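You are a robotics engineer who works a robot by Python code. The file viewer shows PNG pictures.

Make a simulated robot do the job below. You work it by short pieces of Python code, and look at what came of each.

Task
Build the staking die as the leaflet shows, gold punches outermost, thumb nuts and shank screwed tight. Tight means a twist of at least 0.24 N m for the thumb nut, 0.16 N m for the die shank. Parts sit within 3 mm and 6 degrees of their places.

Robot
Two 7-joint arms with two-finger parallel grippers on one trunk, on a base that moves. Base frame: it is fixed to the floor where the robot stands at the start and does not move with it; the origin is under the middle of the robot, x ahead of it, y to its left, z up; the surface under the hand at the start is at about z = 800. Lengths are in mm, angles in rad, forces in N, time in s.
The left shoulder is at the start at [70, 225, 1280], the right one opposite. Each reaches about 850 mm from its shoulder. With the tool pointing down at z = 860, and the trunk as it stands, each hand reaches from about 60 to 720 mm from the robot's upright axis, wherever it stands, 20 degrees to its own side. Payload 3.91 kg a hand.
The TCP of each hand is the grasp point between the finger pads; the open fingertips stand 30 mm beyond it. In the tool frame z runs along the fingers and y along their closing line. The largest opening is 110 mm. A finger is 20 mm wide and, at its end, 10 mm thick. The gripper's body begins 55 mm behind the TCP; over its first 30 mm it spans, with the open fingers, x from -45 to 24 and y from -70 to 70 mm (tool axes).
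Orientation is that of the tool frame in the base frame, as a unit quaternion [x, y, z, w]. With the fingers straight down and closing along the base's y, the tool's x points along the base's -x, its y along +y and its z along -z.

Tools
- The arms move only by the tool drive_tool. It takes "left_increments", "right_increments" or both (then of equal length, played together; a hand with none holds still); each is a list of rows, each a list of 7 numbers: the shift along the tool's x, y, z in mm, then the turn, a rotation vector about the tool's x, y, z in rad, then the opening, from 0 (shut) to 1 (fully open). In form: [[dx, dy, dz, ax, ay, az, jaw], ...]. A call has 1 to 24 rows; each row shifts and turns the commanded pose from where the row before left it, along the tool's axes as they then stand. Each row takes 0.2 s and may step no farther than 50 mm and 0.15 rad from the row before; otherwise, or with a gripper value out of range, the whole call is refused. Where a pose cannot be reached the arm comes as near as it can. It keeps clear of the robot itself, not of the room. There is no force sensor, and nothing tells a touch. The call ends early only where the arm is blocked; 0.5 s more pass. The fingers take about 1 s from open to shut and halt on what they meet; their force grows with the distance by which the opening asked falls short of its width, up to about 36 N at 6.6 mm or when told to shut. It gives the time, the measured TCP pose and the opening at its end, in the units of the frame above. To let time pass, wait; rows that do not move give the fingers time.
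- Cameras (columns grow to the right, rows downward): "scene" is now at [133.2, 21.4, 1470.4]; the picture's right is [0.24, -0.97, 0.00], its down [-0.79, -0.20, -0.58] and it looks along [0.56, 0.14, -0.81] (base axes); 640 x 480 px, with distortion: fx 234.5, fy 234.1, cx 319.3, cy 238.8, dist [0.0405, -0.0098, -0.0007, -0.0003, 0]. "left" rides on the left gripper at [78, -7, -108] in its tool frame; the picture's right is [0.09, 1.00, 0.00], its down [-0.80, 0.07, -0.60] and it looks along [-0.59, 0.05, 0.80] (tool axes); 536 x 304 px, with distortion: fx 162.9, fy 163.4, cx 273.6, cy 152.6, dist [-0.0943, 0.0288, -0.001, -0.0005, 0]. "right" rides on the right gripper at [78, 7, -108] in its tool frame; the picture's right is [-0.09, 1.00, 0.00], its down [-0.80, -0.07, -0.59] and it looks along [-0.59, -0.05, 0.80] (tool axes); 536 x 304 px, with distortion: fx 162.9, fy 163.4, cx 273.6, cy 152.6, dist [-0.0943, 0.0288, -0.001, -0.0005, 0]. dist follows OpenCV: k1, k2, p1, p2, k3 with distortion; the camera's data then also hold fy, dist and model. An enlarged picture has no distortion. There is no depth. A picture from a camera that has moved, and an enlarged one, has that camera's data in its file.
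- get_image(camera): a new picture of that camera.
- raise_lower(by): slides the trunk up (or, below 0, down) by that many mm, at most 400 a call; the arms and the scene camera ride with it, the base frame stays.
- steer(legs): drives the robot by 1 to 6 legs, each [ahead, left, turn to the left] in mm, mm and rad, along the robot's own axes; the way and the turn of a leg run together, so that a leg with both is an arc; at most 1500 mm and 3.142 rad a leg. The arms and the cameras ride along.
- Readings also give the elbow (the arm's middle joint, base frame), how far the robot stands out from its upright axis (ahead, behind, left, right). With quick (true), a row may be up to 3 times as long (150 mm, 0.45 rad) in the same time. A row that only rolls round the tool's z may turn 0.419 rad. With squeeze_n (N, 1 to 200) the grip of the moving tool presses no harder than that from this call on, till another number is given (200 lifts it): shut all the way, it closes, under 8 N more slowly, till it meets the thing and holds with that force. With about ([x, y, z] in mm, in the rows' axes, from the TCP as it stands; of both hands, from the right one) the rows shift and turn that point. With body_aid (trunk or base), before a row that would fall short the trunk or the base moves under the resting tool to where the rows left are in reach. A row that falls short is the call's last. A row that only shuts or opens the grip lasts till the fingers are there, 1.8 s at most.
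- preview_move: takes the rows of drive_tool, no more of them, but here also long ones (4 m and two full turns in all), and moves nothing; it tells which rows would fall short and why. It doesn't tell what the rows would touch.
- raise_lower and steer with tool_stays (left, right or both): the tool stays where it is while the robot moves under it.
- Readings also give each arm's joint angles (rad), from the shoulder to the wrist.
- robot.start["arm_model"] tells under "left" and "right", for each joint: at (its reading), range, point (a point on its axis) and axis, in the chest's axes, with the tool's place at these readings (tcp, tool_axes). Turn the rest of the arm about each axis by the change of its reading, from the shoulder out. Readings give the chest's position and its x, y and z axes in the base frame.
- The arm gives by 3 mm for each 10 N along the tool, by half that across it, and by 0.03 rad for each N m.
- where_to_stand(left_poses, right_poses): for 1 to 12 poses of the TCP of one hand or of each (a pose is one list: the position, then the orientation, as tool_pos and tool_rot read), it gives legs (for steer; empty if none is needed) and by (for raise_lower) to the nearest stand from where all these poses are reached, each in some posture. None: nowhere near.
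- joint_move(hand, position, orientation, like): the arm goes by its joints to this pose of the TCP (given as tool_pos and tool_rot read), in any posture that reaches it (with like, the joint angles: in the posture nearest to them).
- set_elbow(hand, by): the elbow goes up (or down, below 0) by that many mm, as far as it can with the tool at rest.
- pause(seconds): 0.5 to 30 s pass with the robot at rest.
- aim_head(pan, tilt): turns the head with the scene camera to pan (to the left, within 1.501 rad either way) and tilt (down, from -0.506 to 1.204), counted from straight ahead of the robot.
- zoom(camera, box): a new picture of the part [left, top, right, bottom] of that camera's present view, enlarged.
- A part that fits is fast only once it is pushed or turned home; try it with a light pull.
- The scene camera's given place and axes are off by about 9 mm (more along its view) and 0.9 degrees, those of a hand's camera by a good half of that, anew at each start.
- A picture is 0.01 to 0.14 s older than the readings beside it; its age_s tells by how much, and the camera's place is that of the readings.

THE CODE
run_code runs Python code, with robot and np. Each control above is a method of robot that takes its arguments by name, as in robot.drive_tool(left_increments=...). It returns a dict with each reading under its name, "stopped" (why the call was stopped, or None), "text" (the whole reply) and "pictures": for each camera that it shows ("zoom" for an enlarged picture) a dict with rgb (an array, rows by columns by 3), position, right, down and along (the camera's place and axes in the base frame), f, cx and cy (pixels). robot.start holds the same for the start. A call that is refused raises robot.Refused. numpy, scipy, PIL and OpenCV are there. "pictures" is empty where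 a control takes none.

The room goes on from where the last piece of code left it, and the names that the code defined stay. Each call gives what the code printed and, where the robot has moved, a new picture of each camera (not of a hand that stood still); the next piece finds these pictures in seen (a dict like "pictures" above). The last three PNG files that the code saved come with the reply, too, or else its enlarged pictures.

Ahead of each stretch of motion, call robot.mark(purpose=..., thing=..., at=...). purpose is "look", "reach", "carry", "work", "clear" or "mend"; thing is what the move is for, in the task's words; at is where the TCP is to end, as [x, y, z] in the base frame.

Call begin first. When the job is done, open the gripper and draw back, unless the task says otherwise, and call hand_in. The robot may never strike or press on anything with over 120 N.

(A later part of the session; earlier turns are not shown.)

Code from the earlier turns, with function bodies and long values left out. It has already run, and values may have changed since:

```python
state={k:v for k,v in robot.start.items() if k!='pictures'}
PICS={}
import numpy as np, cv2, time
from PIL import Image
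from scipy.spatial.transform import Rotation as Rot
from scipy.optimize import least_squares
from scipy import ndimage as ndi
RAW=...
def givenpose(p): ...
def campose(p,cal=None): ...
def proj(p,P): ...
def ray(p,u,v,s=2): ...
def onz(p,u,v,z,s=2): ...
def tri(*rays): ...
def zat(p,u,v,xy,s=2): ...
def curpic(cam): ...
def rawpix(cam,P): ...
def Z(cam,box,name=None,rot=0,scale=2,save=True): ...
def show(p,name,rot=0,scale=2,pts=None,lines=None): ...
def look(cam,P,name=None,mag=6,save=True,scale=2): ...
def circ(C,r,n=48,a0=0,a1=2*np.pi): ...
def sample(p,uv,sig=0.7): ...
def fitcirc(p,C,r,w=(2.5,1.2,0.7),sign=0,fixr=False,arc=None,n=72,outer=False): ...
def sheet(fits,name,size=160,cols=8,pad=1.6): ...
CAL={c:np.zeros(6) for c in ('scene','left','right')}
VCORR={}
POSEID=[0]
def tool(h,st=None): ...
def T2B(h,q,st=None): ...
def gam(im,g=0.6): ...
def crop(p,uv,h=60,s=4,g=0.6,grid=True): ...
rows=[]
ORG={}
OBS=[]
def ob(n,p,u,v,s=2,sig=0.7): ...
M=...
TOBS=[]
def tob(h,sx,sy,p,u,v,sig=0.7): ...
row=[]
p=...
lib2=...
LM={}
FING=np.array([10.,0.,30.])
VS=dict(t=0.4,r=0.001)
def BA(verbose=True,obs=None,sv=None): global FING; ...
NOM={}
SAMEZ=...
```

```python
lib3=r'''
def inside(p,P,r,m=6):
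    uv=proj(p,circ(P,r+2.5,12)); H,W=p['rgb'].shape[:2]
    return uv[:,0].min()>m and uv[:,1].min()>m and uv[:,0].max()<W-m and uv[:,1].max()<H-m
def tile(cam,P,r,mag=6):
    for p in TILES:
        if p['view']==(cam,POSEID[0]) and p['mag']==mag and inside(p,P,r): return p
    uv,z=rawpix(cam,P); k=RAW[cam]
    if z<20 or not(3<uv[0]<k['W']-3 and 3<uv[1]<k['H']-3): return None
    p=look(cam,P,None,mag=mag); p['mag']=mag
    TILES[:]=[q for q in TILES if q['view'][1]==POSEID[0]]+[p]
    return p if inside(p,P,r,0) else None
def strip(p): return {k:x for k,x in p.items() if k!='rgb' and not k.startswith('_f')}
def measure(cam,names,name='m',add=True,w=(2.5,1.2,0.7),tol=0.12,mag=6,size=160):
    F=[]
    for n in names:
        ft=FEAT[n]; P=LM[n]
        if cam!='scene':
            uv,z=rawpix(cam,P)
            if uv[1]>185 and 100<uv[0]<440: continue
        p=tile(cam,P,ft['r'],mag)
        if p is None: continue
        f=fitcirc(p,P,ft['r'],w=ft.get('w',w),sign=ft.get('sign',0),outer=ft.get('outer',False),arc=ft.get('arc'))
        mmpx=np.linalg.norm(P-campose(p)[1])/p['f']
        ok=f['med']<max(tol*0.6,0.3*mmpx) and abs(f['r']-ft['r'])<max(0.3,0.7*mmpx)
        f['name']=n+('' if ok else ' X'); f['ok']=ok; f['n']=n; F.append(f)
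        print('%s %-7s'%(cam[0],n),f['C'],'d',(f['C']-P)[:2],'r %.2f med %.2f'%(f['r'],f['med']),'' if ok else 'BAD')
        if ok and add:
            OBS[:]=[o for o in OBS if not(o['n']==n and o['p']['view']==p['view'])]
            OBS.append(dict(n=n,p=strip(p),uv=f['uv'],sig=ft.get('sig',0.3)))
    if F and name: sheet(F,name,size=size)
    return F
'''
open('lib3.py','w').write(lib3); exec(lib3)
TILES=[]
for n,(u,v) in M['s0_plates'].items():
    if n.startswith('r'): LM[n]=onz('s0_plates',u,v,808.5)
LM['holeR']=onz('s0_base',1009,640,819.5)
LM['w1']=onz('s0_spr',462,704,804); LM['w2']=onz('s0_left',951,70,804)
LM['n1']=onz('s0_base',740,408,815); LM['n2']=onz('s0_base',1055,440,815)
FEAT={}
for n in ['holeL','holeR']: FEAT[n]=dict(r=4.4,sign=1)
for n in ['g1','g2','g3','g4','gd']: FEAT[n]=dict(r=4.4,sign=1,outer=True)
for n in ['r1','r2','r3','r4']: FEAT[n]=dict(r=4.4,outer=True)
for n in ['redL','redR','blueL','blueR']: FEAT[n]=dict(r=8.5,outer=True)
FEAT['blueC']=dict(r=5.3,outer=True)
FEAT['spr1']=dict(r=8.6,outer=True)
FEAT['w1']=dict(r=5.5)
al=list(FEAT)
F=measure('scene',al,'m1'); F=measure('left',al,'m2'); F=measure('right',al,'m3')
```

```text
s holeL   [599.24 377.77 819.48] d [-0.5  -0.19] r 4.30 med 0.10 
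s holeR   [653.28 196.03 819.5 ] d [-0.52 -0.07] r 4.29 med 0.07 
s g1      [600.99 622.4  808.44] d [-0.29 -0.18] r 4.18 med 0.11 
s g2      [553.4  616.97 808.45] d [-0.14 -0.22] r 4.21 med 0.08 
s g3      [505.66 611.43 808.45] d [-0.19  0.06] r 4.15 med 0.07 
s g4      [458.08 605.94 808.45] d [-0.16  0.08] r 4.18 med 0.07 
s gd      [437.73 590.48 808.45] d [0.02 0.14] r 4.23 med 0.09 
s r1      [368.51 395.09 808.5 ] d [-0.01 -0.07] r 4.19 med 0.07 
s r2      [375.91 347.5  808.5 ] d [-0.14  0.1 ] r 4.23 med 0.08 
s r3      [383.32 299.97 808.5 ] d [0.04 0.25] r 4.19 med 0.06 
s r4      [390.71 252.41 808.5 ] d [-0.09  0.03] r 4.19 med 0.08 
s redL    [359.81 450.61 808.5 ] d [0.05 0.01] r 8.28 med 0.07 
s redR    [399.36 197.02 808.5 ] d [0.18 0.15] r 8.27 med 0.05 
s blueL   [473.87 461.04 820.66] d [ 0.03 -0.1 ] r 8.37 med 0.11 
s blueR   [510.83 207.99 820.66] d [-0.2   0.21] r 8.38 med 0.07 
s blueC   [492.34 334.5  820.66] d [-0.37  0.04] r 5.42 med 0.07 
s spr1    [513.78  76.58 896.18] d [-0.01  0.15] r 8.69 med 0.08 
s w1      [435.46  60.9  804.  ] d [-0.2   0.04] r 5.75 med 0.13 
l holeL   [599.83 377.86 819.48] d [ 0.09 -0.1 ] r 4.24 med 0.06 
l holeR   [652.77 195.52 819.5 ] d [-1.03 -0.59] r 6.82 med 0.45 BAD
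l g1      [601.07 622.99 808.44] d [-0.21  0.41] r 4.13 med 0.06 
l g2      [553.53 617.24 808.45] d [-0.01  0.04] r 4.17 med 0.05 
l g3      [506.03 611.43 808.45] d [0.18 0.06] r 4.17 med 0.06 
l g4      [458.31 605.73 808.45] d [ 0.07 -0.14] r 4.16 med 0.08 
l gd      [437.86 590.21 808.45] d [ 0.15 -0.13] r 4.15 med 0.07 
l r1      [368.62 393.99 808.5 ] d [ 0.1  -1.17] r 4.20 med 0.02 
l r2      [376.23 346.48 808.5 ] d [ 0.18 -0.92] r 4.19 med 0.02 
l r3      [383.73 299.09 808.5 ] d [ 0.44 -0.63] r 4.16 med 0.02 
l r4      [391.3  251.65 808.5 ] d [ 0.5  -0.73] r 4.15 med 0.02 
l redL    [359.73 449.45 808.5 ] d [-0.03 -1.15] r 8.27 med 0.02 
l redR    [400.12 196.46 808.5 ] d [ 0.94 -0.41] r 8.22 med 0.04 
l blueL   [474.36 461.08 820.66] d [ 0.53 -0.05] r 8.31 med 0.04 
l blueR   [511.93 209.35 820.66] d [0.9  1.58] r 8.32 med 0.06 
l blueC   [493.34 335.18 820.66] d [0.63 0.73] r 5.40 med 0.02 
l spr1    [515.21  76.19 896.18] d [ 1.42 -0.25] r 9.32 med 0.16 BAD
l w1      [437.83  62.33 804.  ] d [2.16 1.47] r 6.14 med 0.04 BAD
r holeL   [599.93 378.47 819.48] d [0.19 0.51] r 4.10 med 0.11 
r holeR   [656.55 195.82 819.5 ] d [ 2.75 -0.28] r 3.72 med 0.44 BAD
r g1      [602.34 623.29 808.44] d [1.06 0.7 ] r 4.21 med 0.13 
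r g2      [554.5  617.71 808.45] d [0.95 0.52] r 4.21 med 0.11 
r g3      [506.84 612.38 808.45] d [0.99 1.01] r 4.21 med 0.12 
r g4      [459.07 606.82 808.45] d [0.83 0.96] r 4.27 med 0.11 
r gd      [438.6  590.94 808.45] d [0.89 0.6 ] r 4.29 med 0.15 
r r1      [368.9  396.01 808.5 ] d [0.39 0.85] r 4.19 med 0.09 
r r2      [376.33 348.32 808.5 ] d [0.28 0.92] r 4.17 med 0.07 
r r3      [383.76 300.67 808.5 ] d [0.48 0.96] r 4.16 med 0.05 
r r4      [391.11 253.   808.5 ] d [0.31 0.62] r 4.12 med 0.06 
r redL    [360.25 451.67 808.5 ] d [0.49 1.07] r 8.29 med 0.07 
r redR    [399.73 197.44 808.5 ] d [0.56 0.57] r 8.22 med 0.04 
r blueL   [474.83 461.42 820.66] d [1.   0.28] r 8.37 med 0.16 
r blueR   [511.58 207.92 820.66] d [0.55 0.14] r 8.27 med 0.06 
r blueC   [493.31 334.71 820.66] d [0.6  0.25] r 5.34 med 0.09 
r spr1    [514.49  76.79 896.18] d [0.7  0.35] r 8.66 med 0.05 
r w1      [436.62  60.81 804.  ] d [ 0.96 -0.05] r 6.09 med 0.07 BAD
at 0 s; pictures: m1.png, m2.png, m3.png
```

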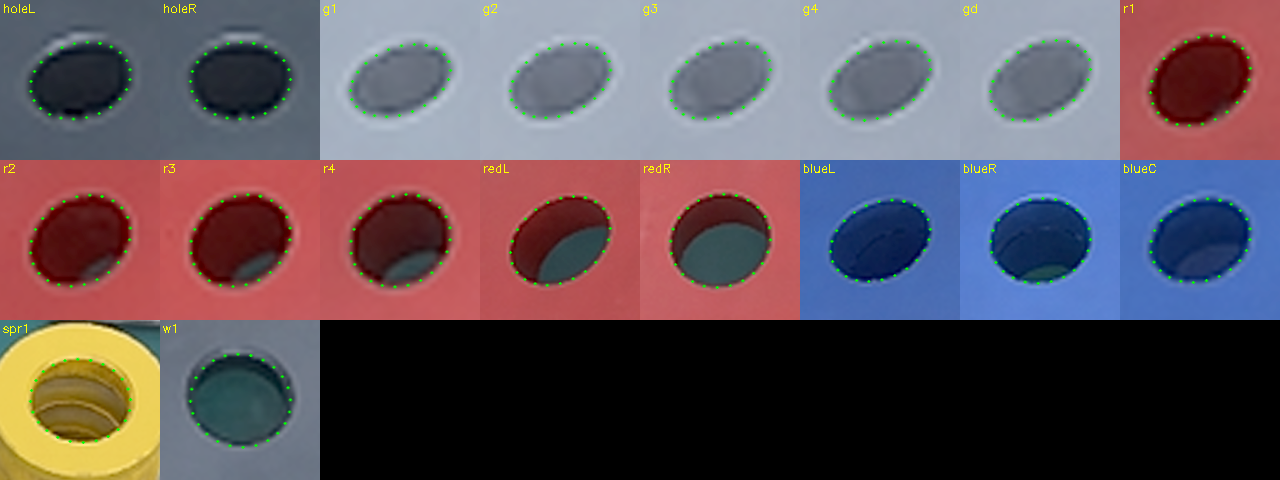

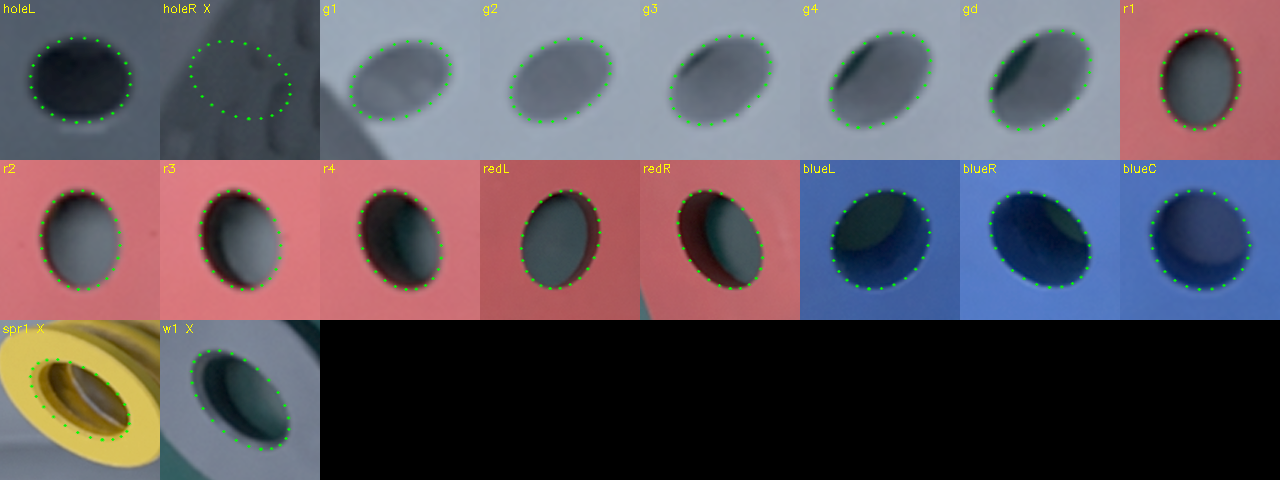

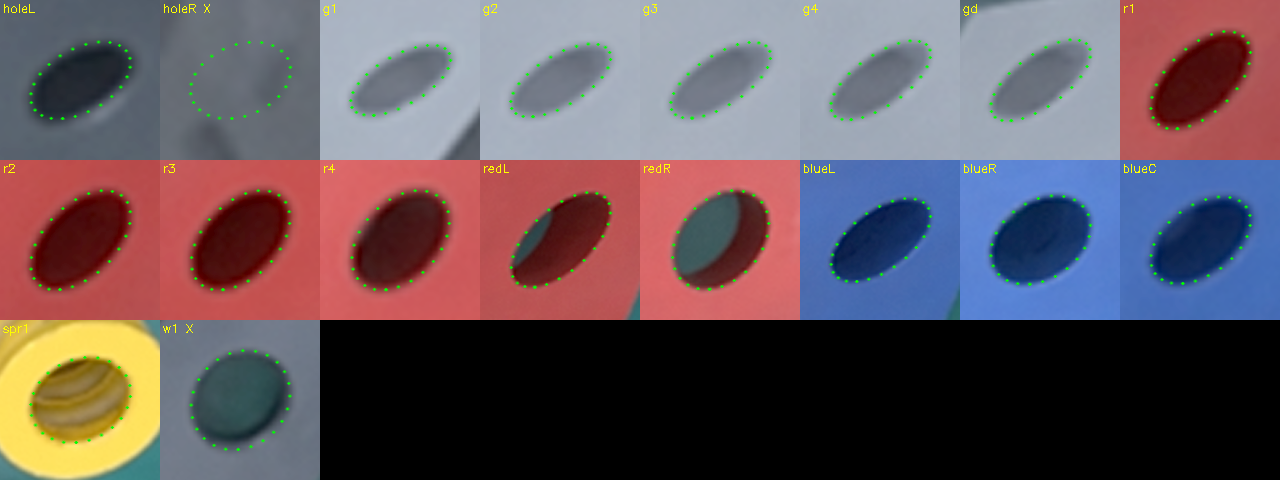

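```python
for n in ['holeL','holeR','g1','g2','g3','g4','gd','r1','r2','r3','r4']: FEAT[n]['r']=4.2
for n in ['redL','redR','blueL','blueR']: FEAT[n]['r']=8.3
BA()
for n in LM: print(n,LM[n],BA.sd.get(n))
d=lambda a,b: round(float(np.linalg.norm(LM[a]-LM[b])),2)
print(d('g1','g4'),d('r1','r4'),d('redL','redR'),d('blueL','blueR'),d('a1','a4'))
zb=LM['holeL'][2]
for n,u,v,z in [('holeR',1009,640,zb),('postL',272,622,zb),('postR',1118,680,zb),('cFL',160,737,zb),('cFR',1187,808,zb),('cBR',1210,574,zb)]: print(n,onz('s0_base',u,v,z))
print('table',zat('s0_base',1186,851,onz('s0_base',1187,808,zb)),zat('s0_plates',237,300,onz('s0_plates',213,263,LM['blueL'][2])),zat('s0_plates',76,640,onz('s0_plates',60,624,LM['redL'][2])))
print('edge',onz('s0_plates',0,752,800),onz('s0_plates',1279,883,800),onz('s0_rack',1279,935,800))
print('back',onz('s0_base',200,282,800),onz('s0_base',1279,348,800))
print('leaflet foot',onz('s0_rg',251,513,800),onz('s0_rg',1142,576,800))
```

```text
cost 21.2 n 85 FING [ 9.63  0.21 30.01]
scene [-5.59 -1.27  4.47] [ 0.9  -1.39 -0.01] sd [0.76 1.14 0.76] [0.14 0.09 0.08]
left [-2.48 -0.47 -6.2 ] [-0.42  0.13 -0.55] sd [0.3  0.57 0.55] [0.19 0.09 0.05]
right [-4.12 -6.24 -6.69] [0.32 0.21 0.3 ] sd [0.24 0.43 0.56] [0.13 0.07 0.05]
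('left', 0) [0.07 0.25 0.22] [ 0.58 -0.24 -0.35] rms 0.24 20
('right', 0) [-0.03  0.21  0.11] [-0.32 -0.    1.09] rms 0.29 32
('scene', 0) [ 0.    0.01 -0.  ] [ 0.06 -0.03  0.04] rms 0.29 33
outl []
holeL [599.97 377.25 820.14] [0.86 0.47 0.9 ]
cFL [559.29 429.06 820.12] [0.86 0.65 0.91]
g1 [602.6  622.91 807.51] [1.01 0.95 0.97]
g2 [554.8  617.23 807.51] [0.9  0.89 0.97]
g3 [507.04 611.55 807.54] [0.81 0.86 0.97]
g4 [459.25 605.88 807.54] [0.74 0.84 0.97]
gd [438.82 590.31 807.48] [0.72 0.81 0.97]
blueL [475.18 461.11 819.66] [0.72 0.53 0.82]
blueC [493.97 334.67 819.64] [0.76 0.39 0.82]
blueR [512.57 207.99 819.61] [0.81 0.32 0.82]
c2 [ 570.47 -337.25  816.11] [2.   1.81 2.78]
c3 [ 481.49 -349.88  816.11] [1.57 1.85 2.78]
c4 [ 452.18 -152.62  816.11] [1.38 0.88 2.78]
p1 [ 522.04 -161.64  851.49] [5.97 3.08 9.93]
p2 [ 533.62 -204.52  842.22] [5.45 3.45 8.89]
p4 [ 542.25 -282.3   846.28] [3.56 3.   5.53]
d1 [ 543.27 -317.47  842.4 ] [2.08 1.95 3.1 ]
d2 [ 496.1  -324.47  842.41] [1.81 1.98 3.1 ]
a1 [ 474.67 -168.53  833.29] [1.59 1.03 2.97]
a2 [ 480.   -207.49  833.29] [1.63 1.23 2.97]
a3 [ 486.18 -246.97  833.29] [1.67 1.45 2.97]
a4 [ 491.92 -286.61  833.29] [1.71 1.66 2.97]
spr1 [514.54  76.29 896.83] [1.02 0.31 1.29]
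redL [360.24 449.17 809.35] [0.7  0.51 0.83]
r1 [368.96 393.85 809.36] [0.71 0.44 0.83]
r2 [376.42 346.42 809.36] [0.72 0.39 0.83]
r3 [383.83 299.03 809.36] [0.74 0.35 0.83]
r4 [391.26 251.6  809.36] [0.75 0.32 0.83]
redR [399.96 196.32 809.34] [0.78 0.29 0.83]
holeR [653.8 196.1 819.5] None
w1 [435.66  60.87 804.  ] None
w2 [695.08 577.12 804.  ] None
n1 [730.72 307.74 815.  ] None
n2 [740.84 205.14 815.  ] None
144.35 143.99 255.95 255.86 119.33
holeR [655.03 195.77 820.14]
postL [608.36 414.84 820.14]
postR [647.87 160.26 820.14]
cFL [559.33 428.51 820.14]
cFR [606.79 129.54 820.14]
cBR [694.99 143.25 820.14]
table [606.8  129.52 799.11] [447.49 476.92 798.4 ] [332.19 464.31 798.43]
edge [296.42 465.91 800.  ] [349.89 108.91 800.  ] [ 425.03 -397.62  800.  ]
back [759.76 515.67 800.  ] [815.91 147.14 800.  ]
leaflet foot [598.14  95.89 800.  ] [ 664.65 -321.21  800.  ]
at 0 s; pictures: none, as the robot has not moved
```

```python
yaw=np.radians(8.8); e1=np.array([np.cos(yaw),np.sin(yaw),0]); e2=np.array([-np.sin(yaw),np.cos(yaw),0]); ez=np.array([0,0,1.])
DC=np.array([627.4,286.6,0])
def D(P): P=np.asarray(P,float)-DC; return np.array([P@e1,P@e2,P[2]])
a=Z('scene',[20,130,220,280],'s0_wall')
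b=Z('scene',[440,150,640,300],'s0_wall2')
c=Z('left',[340,60,536,304],'l0_wall')
print(D(onz('s0_left',0,850,0)),D(onz('s0_left',85,857,0)))
print(D(onz('s0_base',200,282,799.5)),D(onz('s0_base',1279,348,799.5)))
```

```text
[ 189.41 1183.38    0.  ] [ 189.66 1128.81    0.  ]
[166.36 206.41 799.5 ] [ 165.47 -166.64  799.5 ]
at 0 s; pictures: s0_wall.png, s0_wall2.png, l0_wall.png
```

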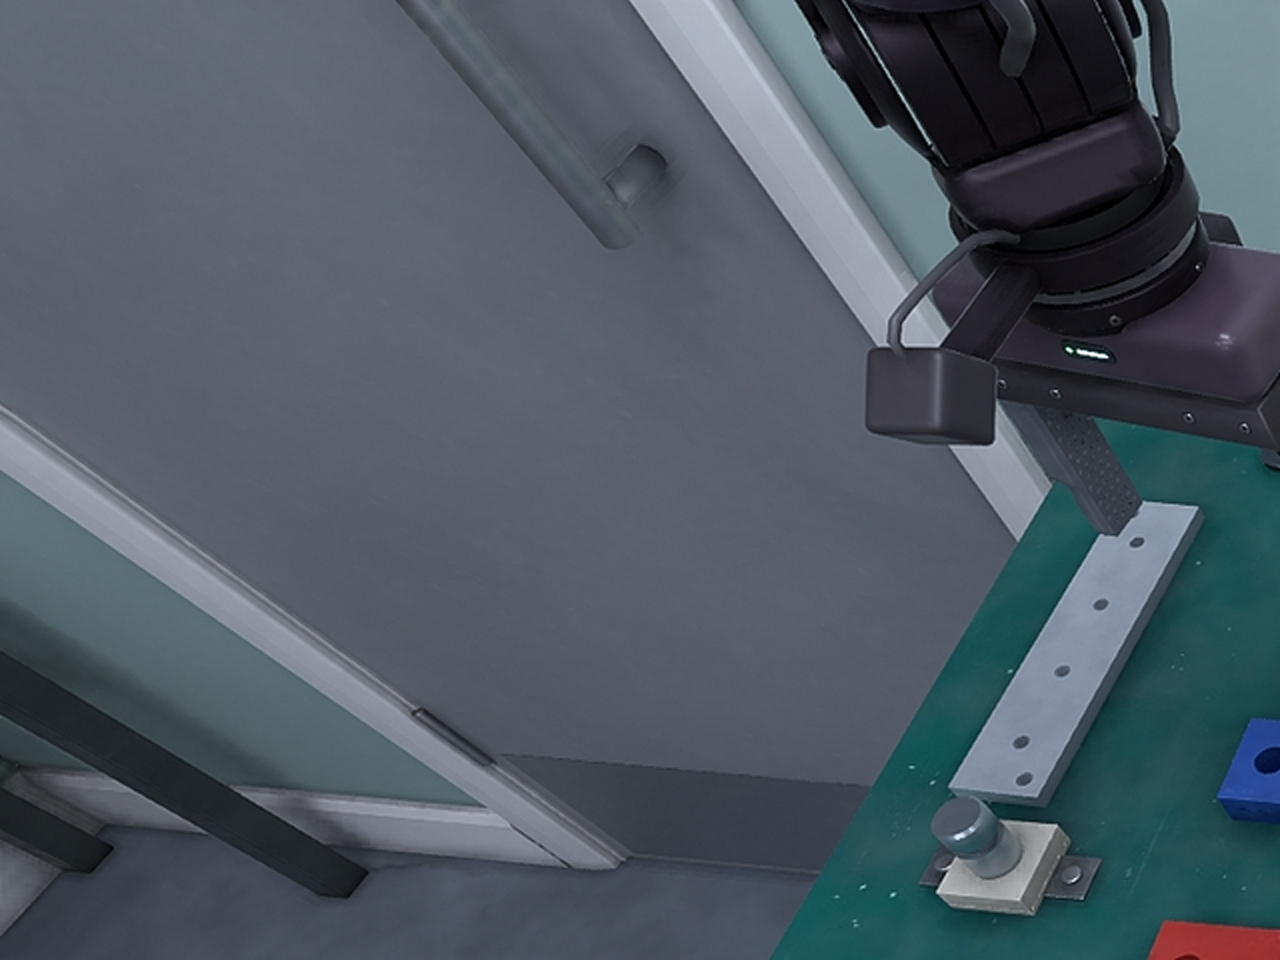

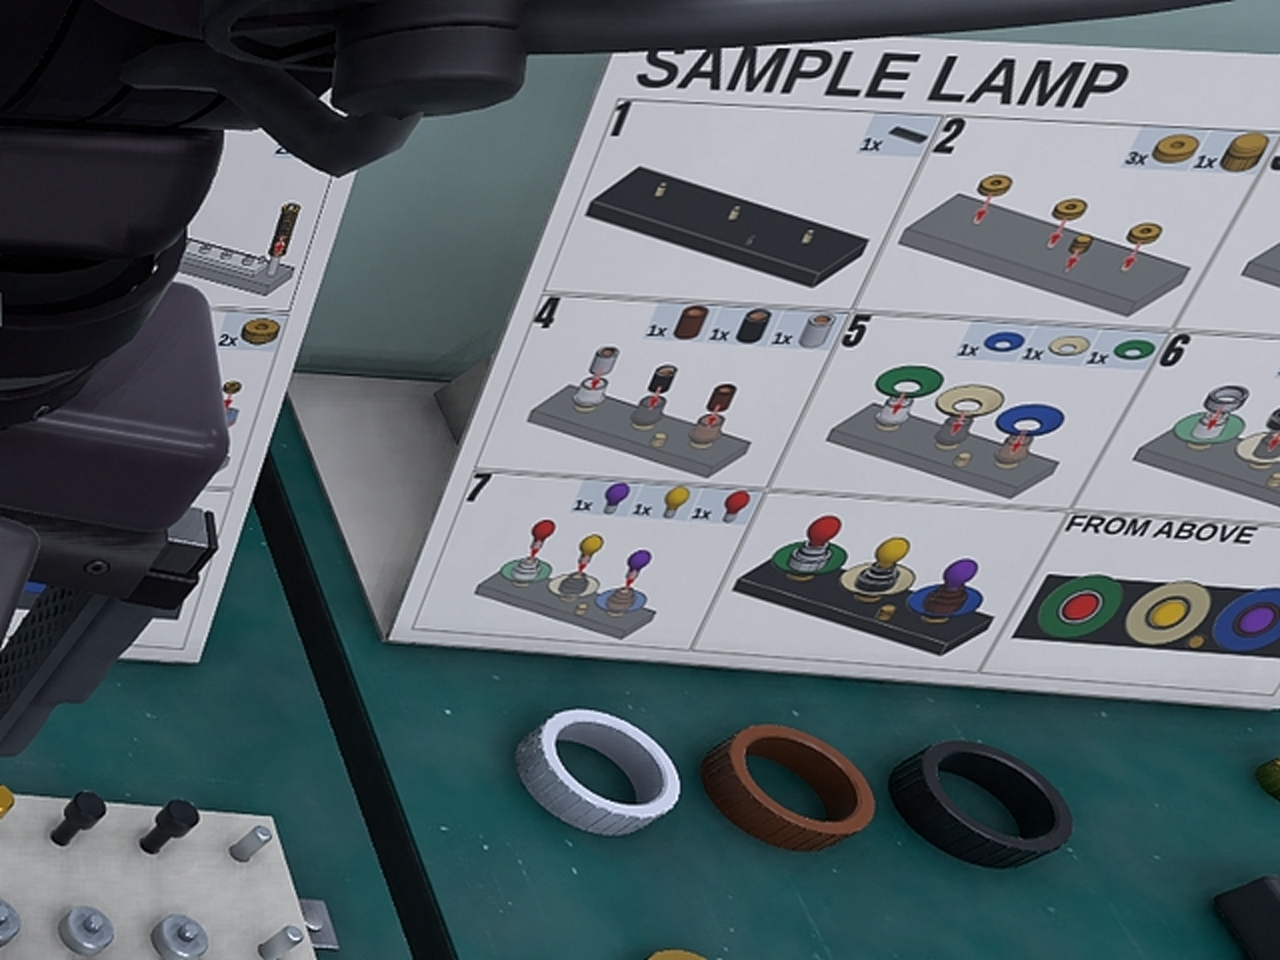

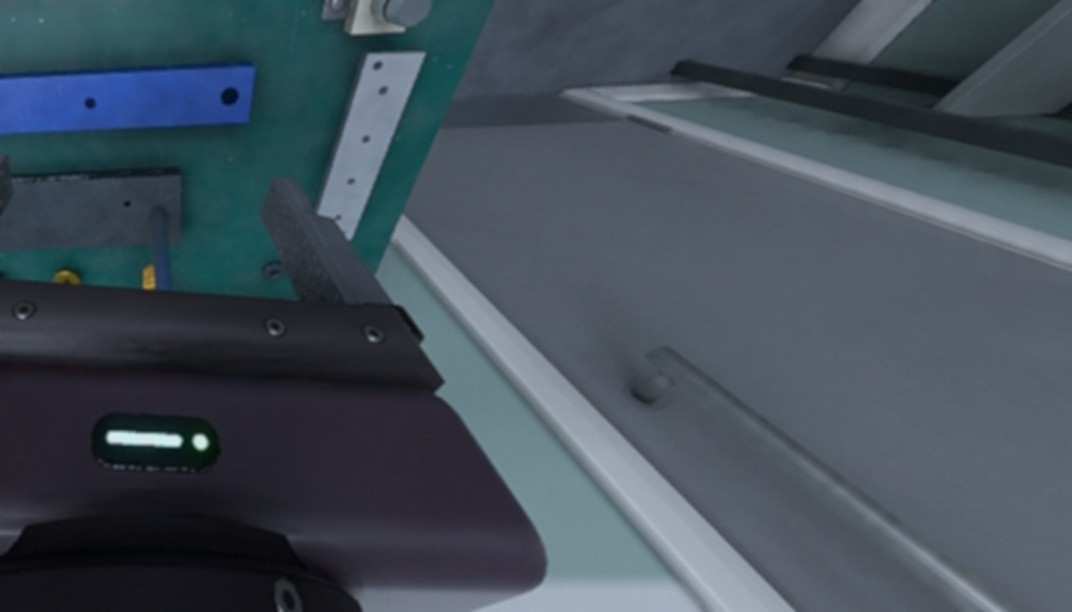

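```python
a=Z('scene',[230,90,337,170],'s0_paint',save=False)
g=a['rgb'].astype(float).mean(2)[:,300:340].mean(1); v=np.argmin(np.gradient(ndi.gaussian_filter1d(g,3)))
o1,d1=ray(a,320,v,1)
b=PICS['l0_wall']; g=b['rgb'].astype(float)[:,:,0][:,290:310].mean(1); v2=270+np.argmax(np.gradient(ndi.gaussian_filter1d(g,2))[270:300])
o2,d2=ray(b,300,v2,1)
A=np.array([[d1@e1,-d2@e1],[d1[2],-d2[2]]]); k=np.linalg.solve(A,[(o2-o1)@e1,(o2-o1)[2]])
print(v,v2,D(o1+k[0]*d1))
print('skirt',D(onz('s0_wall',400,853,0)),D(onz('s0_wall',560,867,0)))
# gripper outline check
def box(x,y,z):
    c=np.array([[a,b,cc] for a in x for b in y for cc in z],float)
    return [c[[0,1,3,2,0]],c[[4,5,7,6,4]],c[[0,4]],c[[1,5]],c[[2,6]],c[[3,7]]]
for h,n in (('left','s0_lg'),('right','s0_rg')):
    L=box((-45,24),(-62,62),(-85,-55))+[circ([0,0,-125],42)]+box((68,104),(-16+(7 if h=='right' else -7),16+(7 if h=='right' else -7)),(-135,-100))
    show(n,'o'+h,lines=[T2B(h,l,PICS[n]['state']) for l in L])
for n in ['n1','n2','w1','w2','spr1','d1','d2','a1','p1']: print(n,D(LM[n]))
print('spr2',D(onz('s0_base',334,181,896.8)))
```

```text
197 290 [ 169.49    8.73 1097.32]
skirt [ 169.74 1626.28    0.  ] [ 169.78 1429.54    0.  ]
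n1 [105.33   5.09 815.  ]
n2 [ 99.64 -97.86 815.  ]
w1 [-224.01 -193.74  804.  ]
w2 [111.32 276.75 804.  ]
spr1 [-143.71 -190.57  896.83]
d1 [-175.55 -584.09  842.4 ]
d2 [-223.24 -583.79  842.41]
a1 [-220.56 -426.41  833.29]
p1 [-172.69 -426.84  851.49]
spr2 [112.51 121.81 896.8 ]
at 0 s; pictures: oleft.png, oright.png
```

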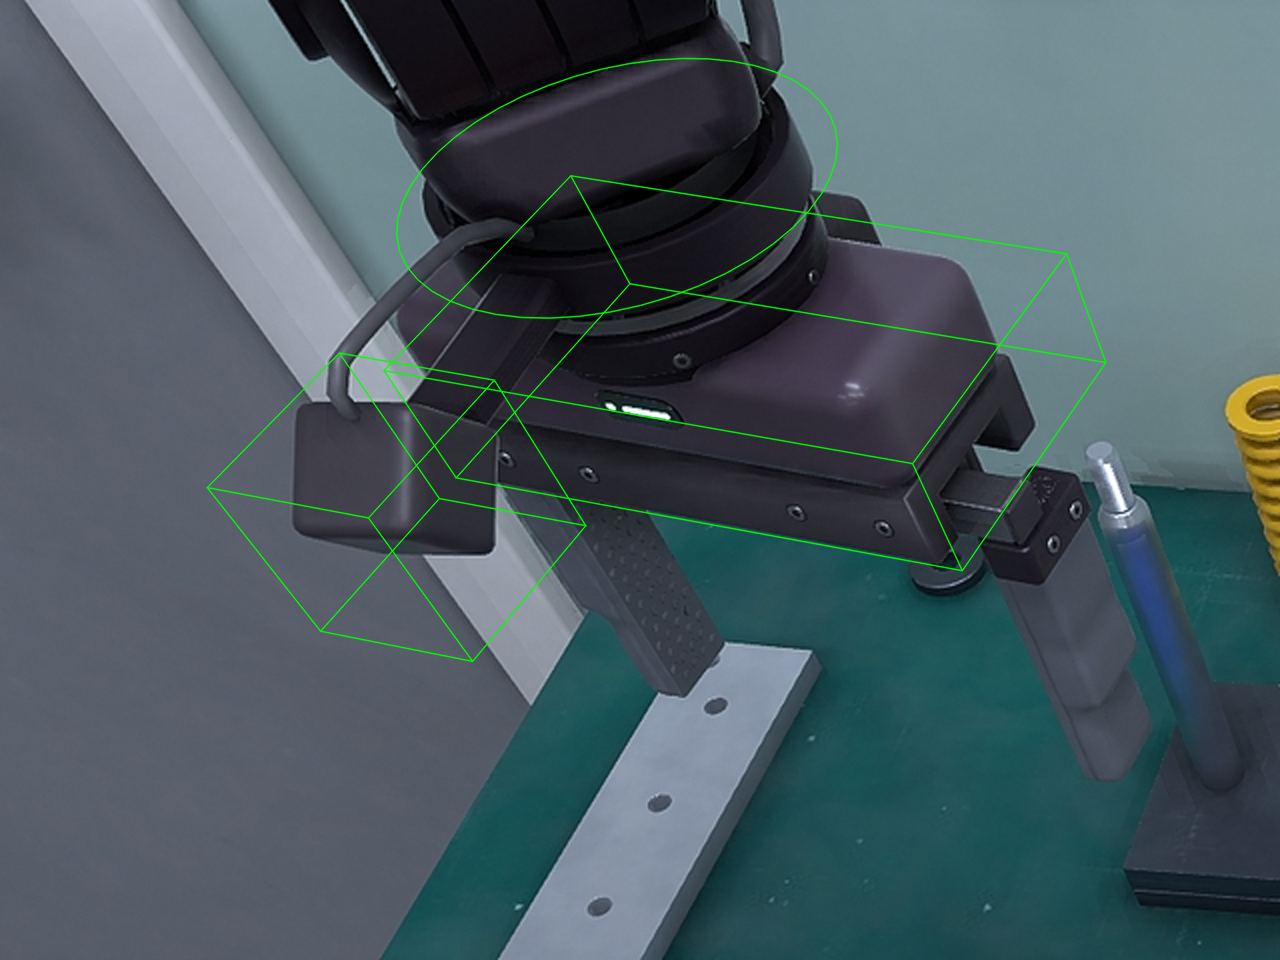

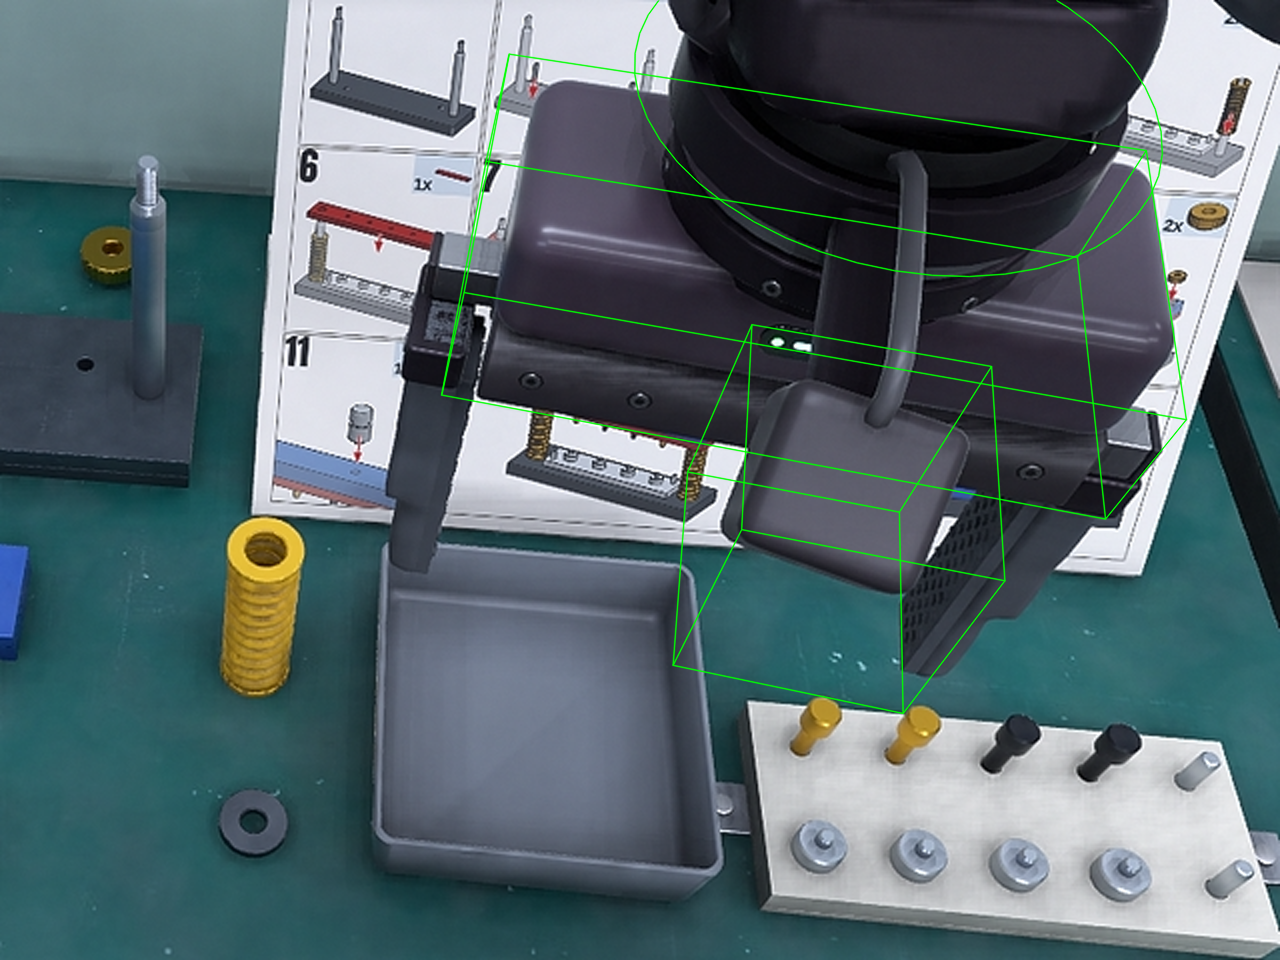

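```python
lib4=r'''
AM=robot.start['arm_model']
def rodr(a,t):
    K=np.array([[0,-a[2],a[1]],[a[2],0,-a[0]],[-a[1],a[0],0]]); return np.eye(3)+np.sin(t)*K+(1-np.cos(t))*K@K
ARM={h:dict(at=np.array(m['at']),rg=np.array(m['range']),pt=np.array(m['point']),ax=np.array(m['axis'])/np.linalg.norm(m['axis'],axis=1,keepdims=True),tcp=np.array(m['tcp']),R=np.array(m['tool_axes']).T) for h,m in AM.items()}
def FK(h,q):
    m=ARM[h]; R=np.eye(3); t=np.zeros(3); P=[];A=[]
    for i in range(7):
        P.append(R@m['pt'][i]+t); A.append(R@m['ax'][i])
        Ri=rodr(m['ax'][i],q[i]-m['at'][i]); t=t+R@(m['pt'][i]-Ri@m['pt'][i]); R=R@Ri
    return R@m['R'],R@m['tcp']+t,np.array(P),np.array(A)
def IK(h,Rt,pt,q0,it=80,cen=0.05):
    m=ARM[h]; q=np.array(q0,float); lo,hi=m['rg'].T; mid=(lo+hi)/2; hw=(hi-lo)/2
    for k in range(it):
        R,p,P,A=FK(h,q)
        e=np.r_[(pt-p)/300,Rot.from_matrix(Rt@R.T).as_rotvec()]
        J=np.vstack([np.cross(A,p-P).T/300,A.T])
        mg=np.minimum(q-lo,hi-q)
        g=-np.sign(q-mid)*np.exp(-mg/0.25)
        Jp=J.T@np.linalg.inv(J@J.T+1e-4*np.eye(6))
        dq=Jp@e+(np.eye(7)-Jp@J)@g*(cen*4 if k<it-10 else 0)
        n=np.abs(dq).max()
        if n>0.3: dq*=0.3/n
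        q=np.clip(q+dq,lo,hi)
    R,p,P,A=FK(h,q)
    err=np.linalg.norm(pt-p)+300*Rot.from_matrix(Rt@R.T).magnitude()
    return q,err,np.minimum(q-lo,hi-q).min(),P
def ori(az,lean=0,side=0):
    # az: direction of tool +x (camera side), degrees from the die's e1; lean: body leans toward the camera side
    a=np.radians(az)+yaw; x=np.array([np.cos(a),np.sin(a),0]); z=np.array([0,0,-1.]); y=np.cross(z,x)
    R=np.stack([x,y,z],1)
    return R@Rot.from_rotvec([0,-np.radians(lean),0]).as_matrix()@Rot.from_rotvec([np.radians(side),0,0]).as_matrix()
def W(a,b,z): return DC+a*e1+b*e2+z*ez
def tcp(tip,R,d=30): return np.asarray(tip,float)-R[:,2]*d
'''
open('lib4.py','w').write(lib4); exec(lib4)
print(ori(90,20))
JOB={'right':[('dR_pick',(-176,-584,832),(90,22)),('dR',(13,-94,832),(90,22)),('dRup',(13,-94,990),(90,22)),('dL_pick',(-223,-584,832),(-90,22)),('dL',(-13,94,832),(-90,22)),('dLup',(-13,94,990),(-90,22)),
 ('aL',(0,72,830),(-90,10)),('aR',(0,-72,830),(90,10)),('apick',(-221,-426,820),(90,10)),('apick2',(-221,-546,820),(-90,10)),('pL',(0,72,935),(90,0)),('ppick',(-173,-546,840),(90,0)),('spr',(-144,-190,870),(90,0)),('sprup',(0,-128,1060),(90,0)),('w1',(-224,-194,801),(90,0)),('n2',(100,-98,803),(-90,0)),('n2b',(100,-98,803),(90,0)),('nutR',(0,-128,960),(0,0))],
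 'left':[('grey',(-45,340,801),(178,0)),('greyP',(0,0,822),(90,0)),('red',(-240,75,801),(90,0)),('redP',(0,0,990),(90,0)),('spr2',(112,122,870),(180,8)),('sprup',(0,128,1060),(180,8)),('w2',(111,277,801),(180,5)),('n1',(105,5,803),(90,0)),('n2',(100,-98,803),(90,0)),('shank',(-190,300,840),(180,0)),('shP',(0,0,970),(0,0)),('nutL',(0,128,960),(0,0)),('nutR',(0,-128,960),(0,0))]}
def evalstand(sa,sb,hd,zc,verbose=False):
    Rb=Rot.from_rotvec([0,0,yaw+np.radians(hd)]).as_matrix(); pb=W(sa,sb,zc)+Rb@[5,0,0]
    out={}
    for h,L in JOB.items():
        for n,tip,o in L:
            R=ori(*o); p=tcp(W(*tip),R); best=None
            seeds=[np.array(state['left_joint angles']),np.array([2.454,0.349,-1.991,2.068,-1.087,0.677,0])] if h=='left' else [np.array(state['right_joint angles'])]
            for q0 in seeds[:1]:
              for j7 in (-1.5,1.5):
                q0=q0.copy(); q0[6]=j7
                q,err,mg,P=IK(h,Rb.T@R,Rb.T@(p-pb),q0,it=50)
                sc=mg if err<2 else -err/100
                if best is None or sc>best[0]: best=(sc,q,P)
            out[h[0]+n]=round(best[0],2)
            if verbose: print(h,n,round(best[0],2),best[1],'elbow',D(Rb@best[2][3]+pb))
    return out
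print('robot now',D([0,0,0]))
t=time.time(); o=evalstand(-570,-90,0,1280,True); print(time.time()-t)
```

```text
[[-0.14  0.99  0.05]
 [ 0.93  0.15 -0.34]
 [-0.34  0.   -0.94]]
robot now [-663.86 -187.24    0.  ]
right dR_pick 0.29 [ 1.51  1.23 -2.09  1.68 -1.18 -0.42 -2.67] elbow [-384.32 -593.96 1263.49]
right dR -3.48 [ 1.53 -0.4  -2.57  0.44 -0.62  1.19 -1.54] elbow [-228.54 -189.46 1253.76]
right dRup -1.62 [ 1.88 -0.4  -2.57  0.68 -1.07  1.15 -1.91] elbow [-235.9  -189.59 1348.38]
right dL_pick 0.44 [ 1.34  1.48 -1.92  1.39 -1.03  0.46 -0.07] elbow [-457.78 -614.02 1262.97]
right dL 0.0 [ 1.37 -0.4  -2.27  0.49 -0.67  0.58  1.27] elbow [-237.55 -185.36 1213.51]
right dLup 0.17 [ 1.74 -0.23 -2.03  0.88 -0.87  0.57  1.34] elbow [-214.71 -229.63 1320.39]
right aL -1.4 [ 1.34 -0.4  -2.57  0.3  -0.53  0.88  1.59] elbow [-238.25 -189.39 1203.65]
right aR -0.57 [ 1.4  -0.4  -2.57  0.41 -1.08  0.71 -2.01] elbow [-234.48 -189.41 1217.92]
right apick 0.3 [ 1.46  1.13 -2.08  1.98 -1.16 -0.39 -2.31] elbow [-358.77 -581.27 1255.48]
right apick2 0.48 [ 1.33  1.5  -1.89  1.66 -0.98  0.11  0.15] elbow [-462.35 -614.69 1264.04]
right pL -1.8 [ 1.67 -0.4  -2.57  0.48 -0.65  1.06 -1.49] elbow [-227.45 -189.51 1290.8 ]
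right ppick 0.15 [ 1.58  1.35 -2.08  1.65 -1.08 -0.04 -2.85] elbow [-416.89 -605.7  1271.08]
right spr 0.42 [ 1.7   0.43 -2.14  1.8  -1.05  0.01 -1.8 ] elbow [-220.74 -425.9  1306.89]
right sprup 0.32 [ 2.08  0.03 -2.24  1.21 -1.13  0.7  -1.97] elbow [-232.02 -309.37 1416.95]
right w1 0.43 [ 1.46  0.49 -2.12  1.91 -1.03 -0.29 -1.77] elbow [-229.48 -442.25 1239.12]
right n2 -3.47 [ 1.42 -0.26 -2.57  0.34 -0.01  1.1   1.88] elbow [-218.58 -227.62 1221.31]
right n2b -3.44 [ 1.41 -0.26 -2.57  0.33 -0.02  1.1  -1.27] elbow [-218.81 -227.75 1220.03]
right nutR 0.35 [ 1.83  0.05 -2.18  1.16 -1.12  0.48 -0.43] elbow [-206.86 -314.58 1348.54]
left grey -1.66 [-1.15  2.57  0.15  1.27 -0.31  0.49  2.42] elbow [-260.58  294.07 1366.73]
left greyP -3.75 [-1.15  2.57  0.75  1.38 -0.76  0.29  1.23] elbow [-257.33  284.99 1373.87]
left red -1.68 [-1.15  2.57  0.54  2.1  -0.63 -0.21  1.42] elbow [-257.97  287.84 1370.78]
left redP -2.23 [-1.15  2.57  1.04  1.38 -1.18  0.4   1.09] elbow [-257.39  282.   1378.73]
left spr2 -3.28 [-1.15  2.57  0.62  1.07 -0.66  0.44  2.57] elbow [-257.67  286.76 1371.83]
left sprup -0.04 [-0.96  2.57  0.85  1.58 -1.12  0.39  2.52] elbow [-279.78  283.76 1420.08]
left w2 -3.91 [-1.15  2.57  0.28  0.86 -0.29  0.65  2.58] elbow [-259.45  291.77 1367.87]
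left n1 -5.25 [-1.15  2.57  0.64  1.06 -0.62  0.48  1.2 ] elbow [-257.61  286.51 1372.09]
left n2 -6.13 [-1.15  2.57  0.75  1.12 -0.69  0.4   1.32] elbow [-257.34  285.   1373.86]
left shank 0.17 [-0.98  2.15  0.19  1.88 -0.66  0.07  2.27] elbow [-349.56  382.04 1358.05]
left shP -2.34 [-1.15  2.57  1.    1.39 -1.13  0.39 -0.46] elbow [-257.32  282.35 1378.02]
left nutL -0.79 [-1.15  2.57  0.82  1.39 -1.05  0.43 -0.67] elbow [-257.25  284.21 1374.93]
left nutR -4.17 [-1.15  2.57  1.06  1.37 -1.09  0.37 -0.23] elbow [-257.44  281.82 1379.11]
2.547908067703247
at 0 s; pictures: none, as the robot has not moved
```

```python
JOB['left']=[j for j in JOB['left'] if j[0] not in('n2','nutR')]
JOB['right']=[j for j in JOB['right'] if j[0] not in('n2',)]+[('n1',(105,5,803),(90,0)),('nutL',(0,128,960),(0,0)),('red',(-240,75,801),(90,0)),('redP',(0,0,990),(90,0))]
def evalstand(sa,sb,hd,zc,verbose=False):
    Rb=Rot.from_rotvec([0,0,yaw+np.radians(hd)]).as_matrix(); pb=W(sa,sb,zc)+Rb@[5,0,0]
    out={}
    for h,L in JOB.items():
        rg=ARM[h]['rg'].copy(); ARM[h]['rg'][6]=[-20,20]
        for n,tip,o in L:
            R=ori(*o); p=tcp(W(*tip),R)
            q0=np.array([1.6,0.6,-2.1,1.5,-1.0,0.2,0.])
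            q0[6]=(((-o[0]+180)%360)-180)*np.pi/180*(1 if h=='right' else -1)
            q,err,mg,P=IK(h,Rb.T@R,Rb.T@(p-pb),q0,it=35)
            sc=mg if err<2 else -err/100
            out[h[0]+n]=round(float(sc),2)
            if verbose: print(h,n,round(sc,2),q,'elbow',D(Rb@P[3]+pb))
        ARM[h]['rg']=rg
    return out
t=time.time()
for sa in (-550,-520):
  for sb,hd in ((0,0),(40,0),(80,0),(80,-10),(0,10)):
    for zc in (1200,1280):
        o=evalstand(sa,sb,hd,zc); print(sa,sb,hd,zc,sorted([(v,k) for k,v in o.items()])[:7])
print(time.time()-t)
```

```text
-550 0 0 1200 [(-2.35, 'rn1'), (-2.02, 'ln1'), (-0.62, 'rnutL'), (0.05, 'rdL_pick'), (0.09, 'rapick'), (0.1, 'rdRup'), (0.1, 'rn2b')]
-550 0 0 1280 [(-3.78, 'rn1'), (-3.67, 'ln1'), (-1.48, 'rn2b'), (-0.77, 'rnutL'), (0.1, 'rdR'), (0.11, 'rdRup'), (0.13, 'rpL')]
-550 40 0 1200 [(-3.02, 'ln1'), (-1.39, 'rn1'), (0.05, 'rdL_pick'), (0.08, 'rnutL'), (0.11, 'rapick'), (0.11, 'rdRup'), (0.12, 'rppick')]
-550 40 0 1280 [(-3.58, 'ln1'), (-3.36, 'rn1'), (-0.71, 'rn2b'), (0.08, 'rnutL'), (0.13, 'rdRup'), (0.14, 'rdR'), (0.18, 'lgreyP')]
-550 80 0 1200 [(-3.1, 'ln1'), (-0.4, 'rn1'), (0.01, 'rdL_pick'), (0.1, 'lgreyP'), (0.11, 'lredP'), (0.11, 'rdRup'), (0.12, 'lshP')]
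-550 80 0 1280 [(-3.45, 'ln1'), (-2.34, 'rn1'), (-0.14, 'rn2b'), (-0.09, 'lgreyP'), (0.13, 'lredP'), (0.13, 'lshP'), (0.14, 'rdRup')]
-550 80 -10 1200 [(-3.41, 'rn1'), (-1.9, 'rn2b'), (-1.41, 'ln1'), (-0.7, 'rnutL'), (-0.55, 'rdL_pick'), (0.09, 'rdR'), (0.09, 'rdRup')]
-550 80 -10 1280 [(-3.59, 'rn1'), (-3.42, 'ln1'), (-3.23, 'rn2b'), (-0.85, 'rnutL'), (0.02, 'rdL_pick'), (0.04, 'rdR'), (0.09, 'rpL')]
-550 0 10 1200 [(-3.02, 'ln1'), (-0.62, 'lw2'), (0.06, 'lgreyP'), (0.08, 'lredP'), (0.09, 'lshP'), (0.11, 'lspr2'), (0.11, 'rdRup')]
-550 0 10 1280 [(-3.35, 'ln1'), (-3.04, 'lw2'), (-0.89, 'rn1'), (-0.77, 'lspr2'), (-0.42, 'lgreyP'), (0.09, 'lredP'), (0.09, 'lshP')]
-520 0 0 1200 [(-0.21, 'rn1'), (0.0, 'rnutL'), (0.04, 'ln1'), (0.04, 'rdL_pick'), (0.09, 'rapick'), (0.1, 'rppick'), (0.13, 'rdR_pick')]
-520 0 0 1280 [(-2.27, 'rn1'), (-1.86, 'ln1'), (-0.03, 'rnutL'), (0.13, 'rdR'), (0.16, 'rdRup'), (0.21, 'rpL'), (0.26, 'rn2b')]
-520 40 0 1200 [(-1.06, 'ln1'), (0.01, 'rdL_pick'), (0.1, 'rppick'), (0.13, 'rapick'), (0.15, 'rdRup'), (0.16, 'rapick2'), (0.16, 'rdR')]
-520 40 0 1280 [(-3.16, 'ln1'), (-1.01, 'rn1'), (0.16, 'rdR'), (0.16, 'rnutL'), (0.17, 'rdRup'), (0.27, 'rsprup'), (0.28, 'lgreyP')]
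-520 80 0 1200 [(-2.18, 'ln1'), (0.06, 'rdL_pick'), (0.11, 'rppick'), (0.13, 'rapick2'), (0.15, 'rdRup'), (0.16, 'rapick'), (0.17, 'rdR')]
-520 80 0 1280 [(-3.73, 'ln1'), (0.05, 'rn1'), (0.12, 'lgreyP'), (0.17, 'rdRup'), (0.18, 'rdR'), (0.2, 'lredP'), (0.2, 'lshP')]
-520 80 -10 1200 [(-1.4, 'rn1'), (0.0, 'rnutL'), (0.03, 'rdL_pick'), (0.1, 'lshank'), (0.1, 'rn2b'), (0.14, 'rdR'), (0.14, 'rdRup')]
-520 80 -10 1280 [(-3.52, 'rn1'), (-1.47, 'rn2b'), (-1.22, 'ln1'), (0.0, 'rnutL'), (0.11, 'rdL_pick'), (0.13, 'rdR'), (0.15, 'rdRup')]
-520 0 10 1200 [(-2.6, 'ln1'), (0.08, 'rw1'), (0.14, 'rdRup'), (0.16, 'lgreyP'), (0.17, 'lredP'), (0.17, 'rdR'), (0.17, 'rspr')]
-520 0 10 1280 [(-3.21, 'ln1'), (0.03, 'lw2'), (0.1, 'lgreyP'), (0.17, 'rdRup'), (0.18, 'lredP'), (0.18, 'lshP'), (0.18, 'rdR')]
15.555515050888062
at 0 s; pictures: none, as the robot has not moved
```

```python
for sa in (-500,-480):
  for sb,hd in ((30,0),(55,0)):
    for zc in (1250,1280):
        o=evalstand(sa,sb,hd,zc); print(sa,sb,hd,zc,sorted([(v,k) for k,v in o.items()])[:8])
a=Z('scene',[260,290,460,440],'s0_own')
b=Z('right',[180,0,380,110],'r0_own',rot=180)
```

```text
-500 30 0 1250 [(-0.36, 'ln1'), (0.16, 'rnutL'), (0.17, 'rdR'), (0.18, 'rn1'), (0.19, 'rdRup'), (0.22, 'rdL_pick'), (0.25, 'rw1'), (0.27, 'lshank')]
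-500 30 0 1280 [(-1.32, 'ln1'), (0.1, 'rn1'), (0.16, 'rnutL'), (0.17, 'rdR'), (0.19, 'rdRup'), (0.28, 'rsprup'), (0.3, 'raR'), (0.32, 'rspr')]
-500 55 0 1250 [(-1.21, 'ln1'), (0.18, 'rdR'), (0.18, 'rdRup'), (0.21, 'rdL_pick'), (0.25, 'rnutL'), (0.25, 'rsprup'), (0.25, 'rw1'), (0.26, 'lshank')]
-500 55 0 1280 [(-2.17, 'ln1'), (0.18, 'rdR'), (0.19, 'rdRup'), (0.22, 'rn1'), (0.25, 'rnutL'), (0.26, 'rsprup'), (0.27, 'lgreyP'), (0.31, 'raR')]
-480 30 0 1250 [(0.1, 'ln1'), (0.19, 'rdR'), (0.19, 'rnutL'), (0.2, 'rw1'), (0.21, 'lshank'), (0.21, 'rdRup'), (0.22, 'rdL_pick'), (0.27, 'rspr')]
-480 30 0 1280 [(0.04, 'ln1'), (0.18, 'rdR'), (0.19, 'rnutL'), (0.21, 'rdRup'), (0.24, 'rn1'), (0.28, 'lshank'), (0.28, 'rsprup'), (0.29, 'rw1')]
-480 55 0 1250 [(-0.07, 'ln1'), (0.19, 'rdR'), (0.2, 'lshank'), (0.2, 'rdL_pick'), (0.2, 'rdRup'), (0.2, 'rw1'), (0.24, 'rsprup'), (0.25, 'rspr')]
-480 55 0 1280 [(-0.54, 'ln1'), (0.19, 'rdR'), (0.2, 'rdRup'), (0.26, 'rsprup'), (0.27, 'lshank'), (0.27, 'rnutL'), (0.29, 'rw1'), (0.3, 'lgreyP')]
at 0 s; pictures: s0_own.png, r0_own.png
```

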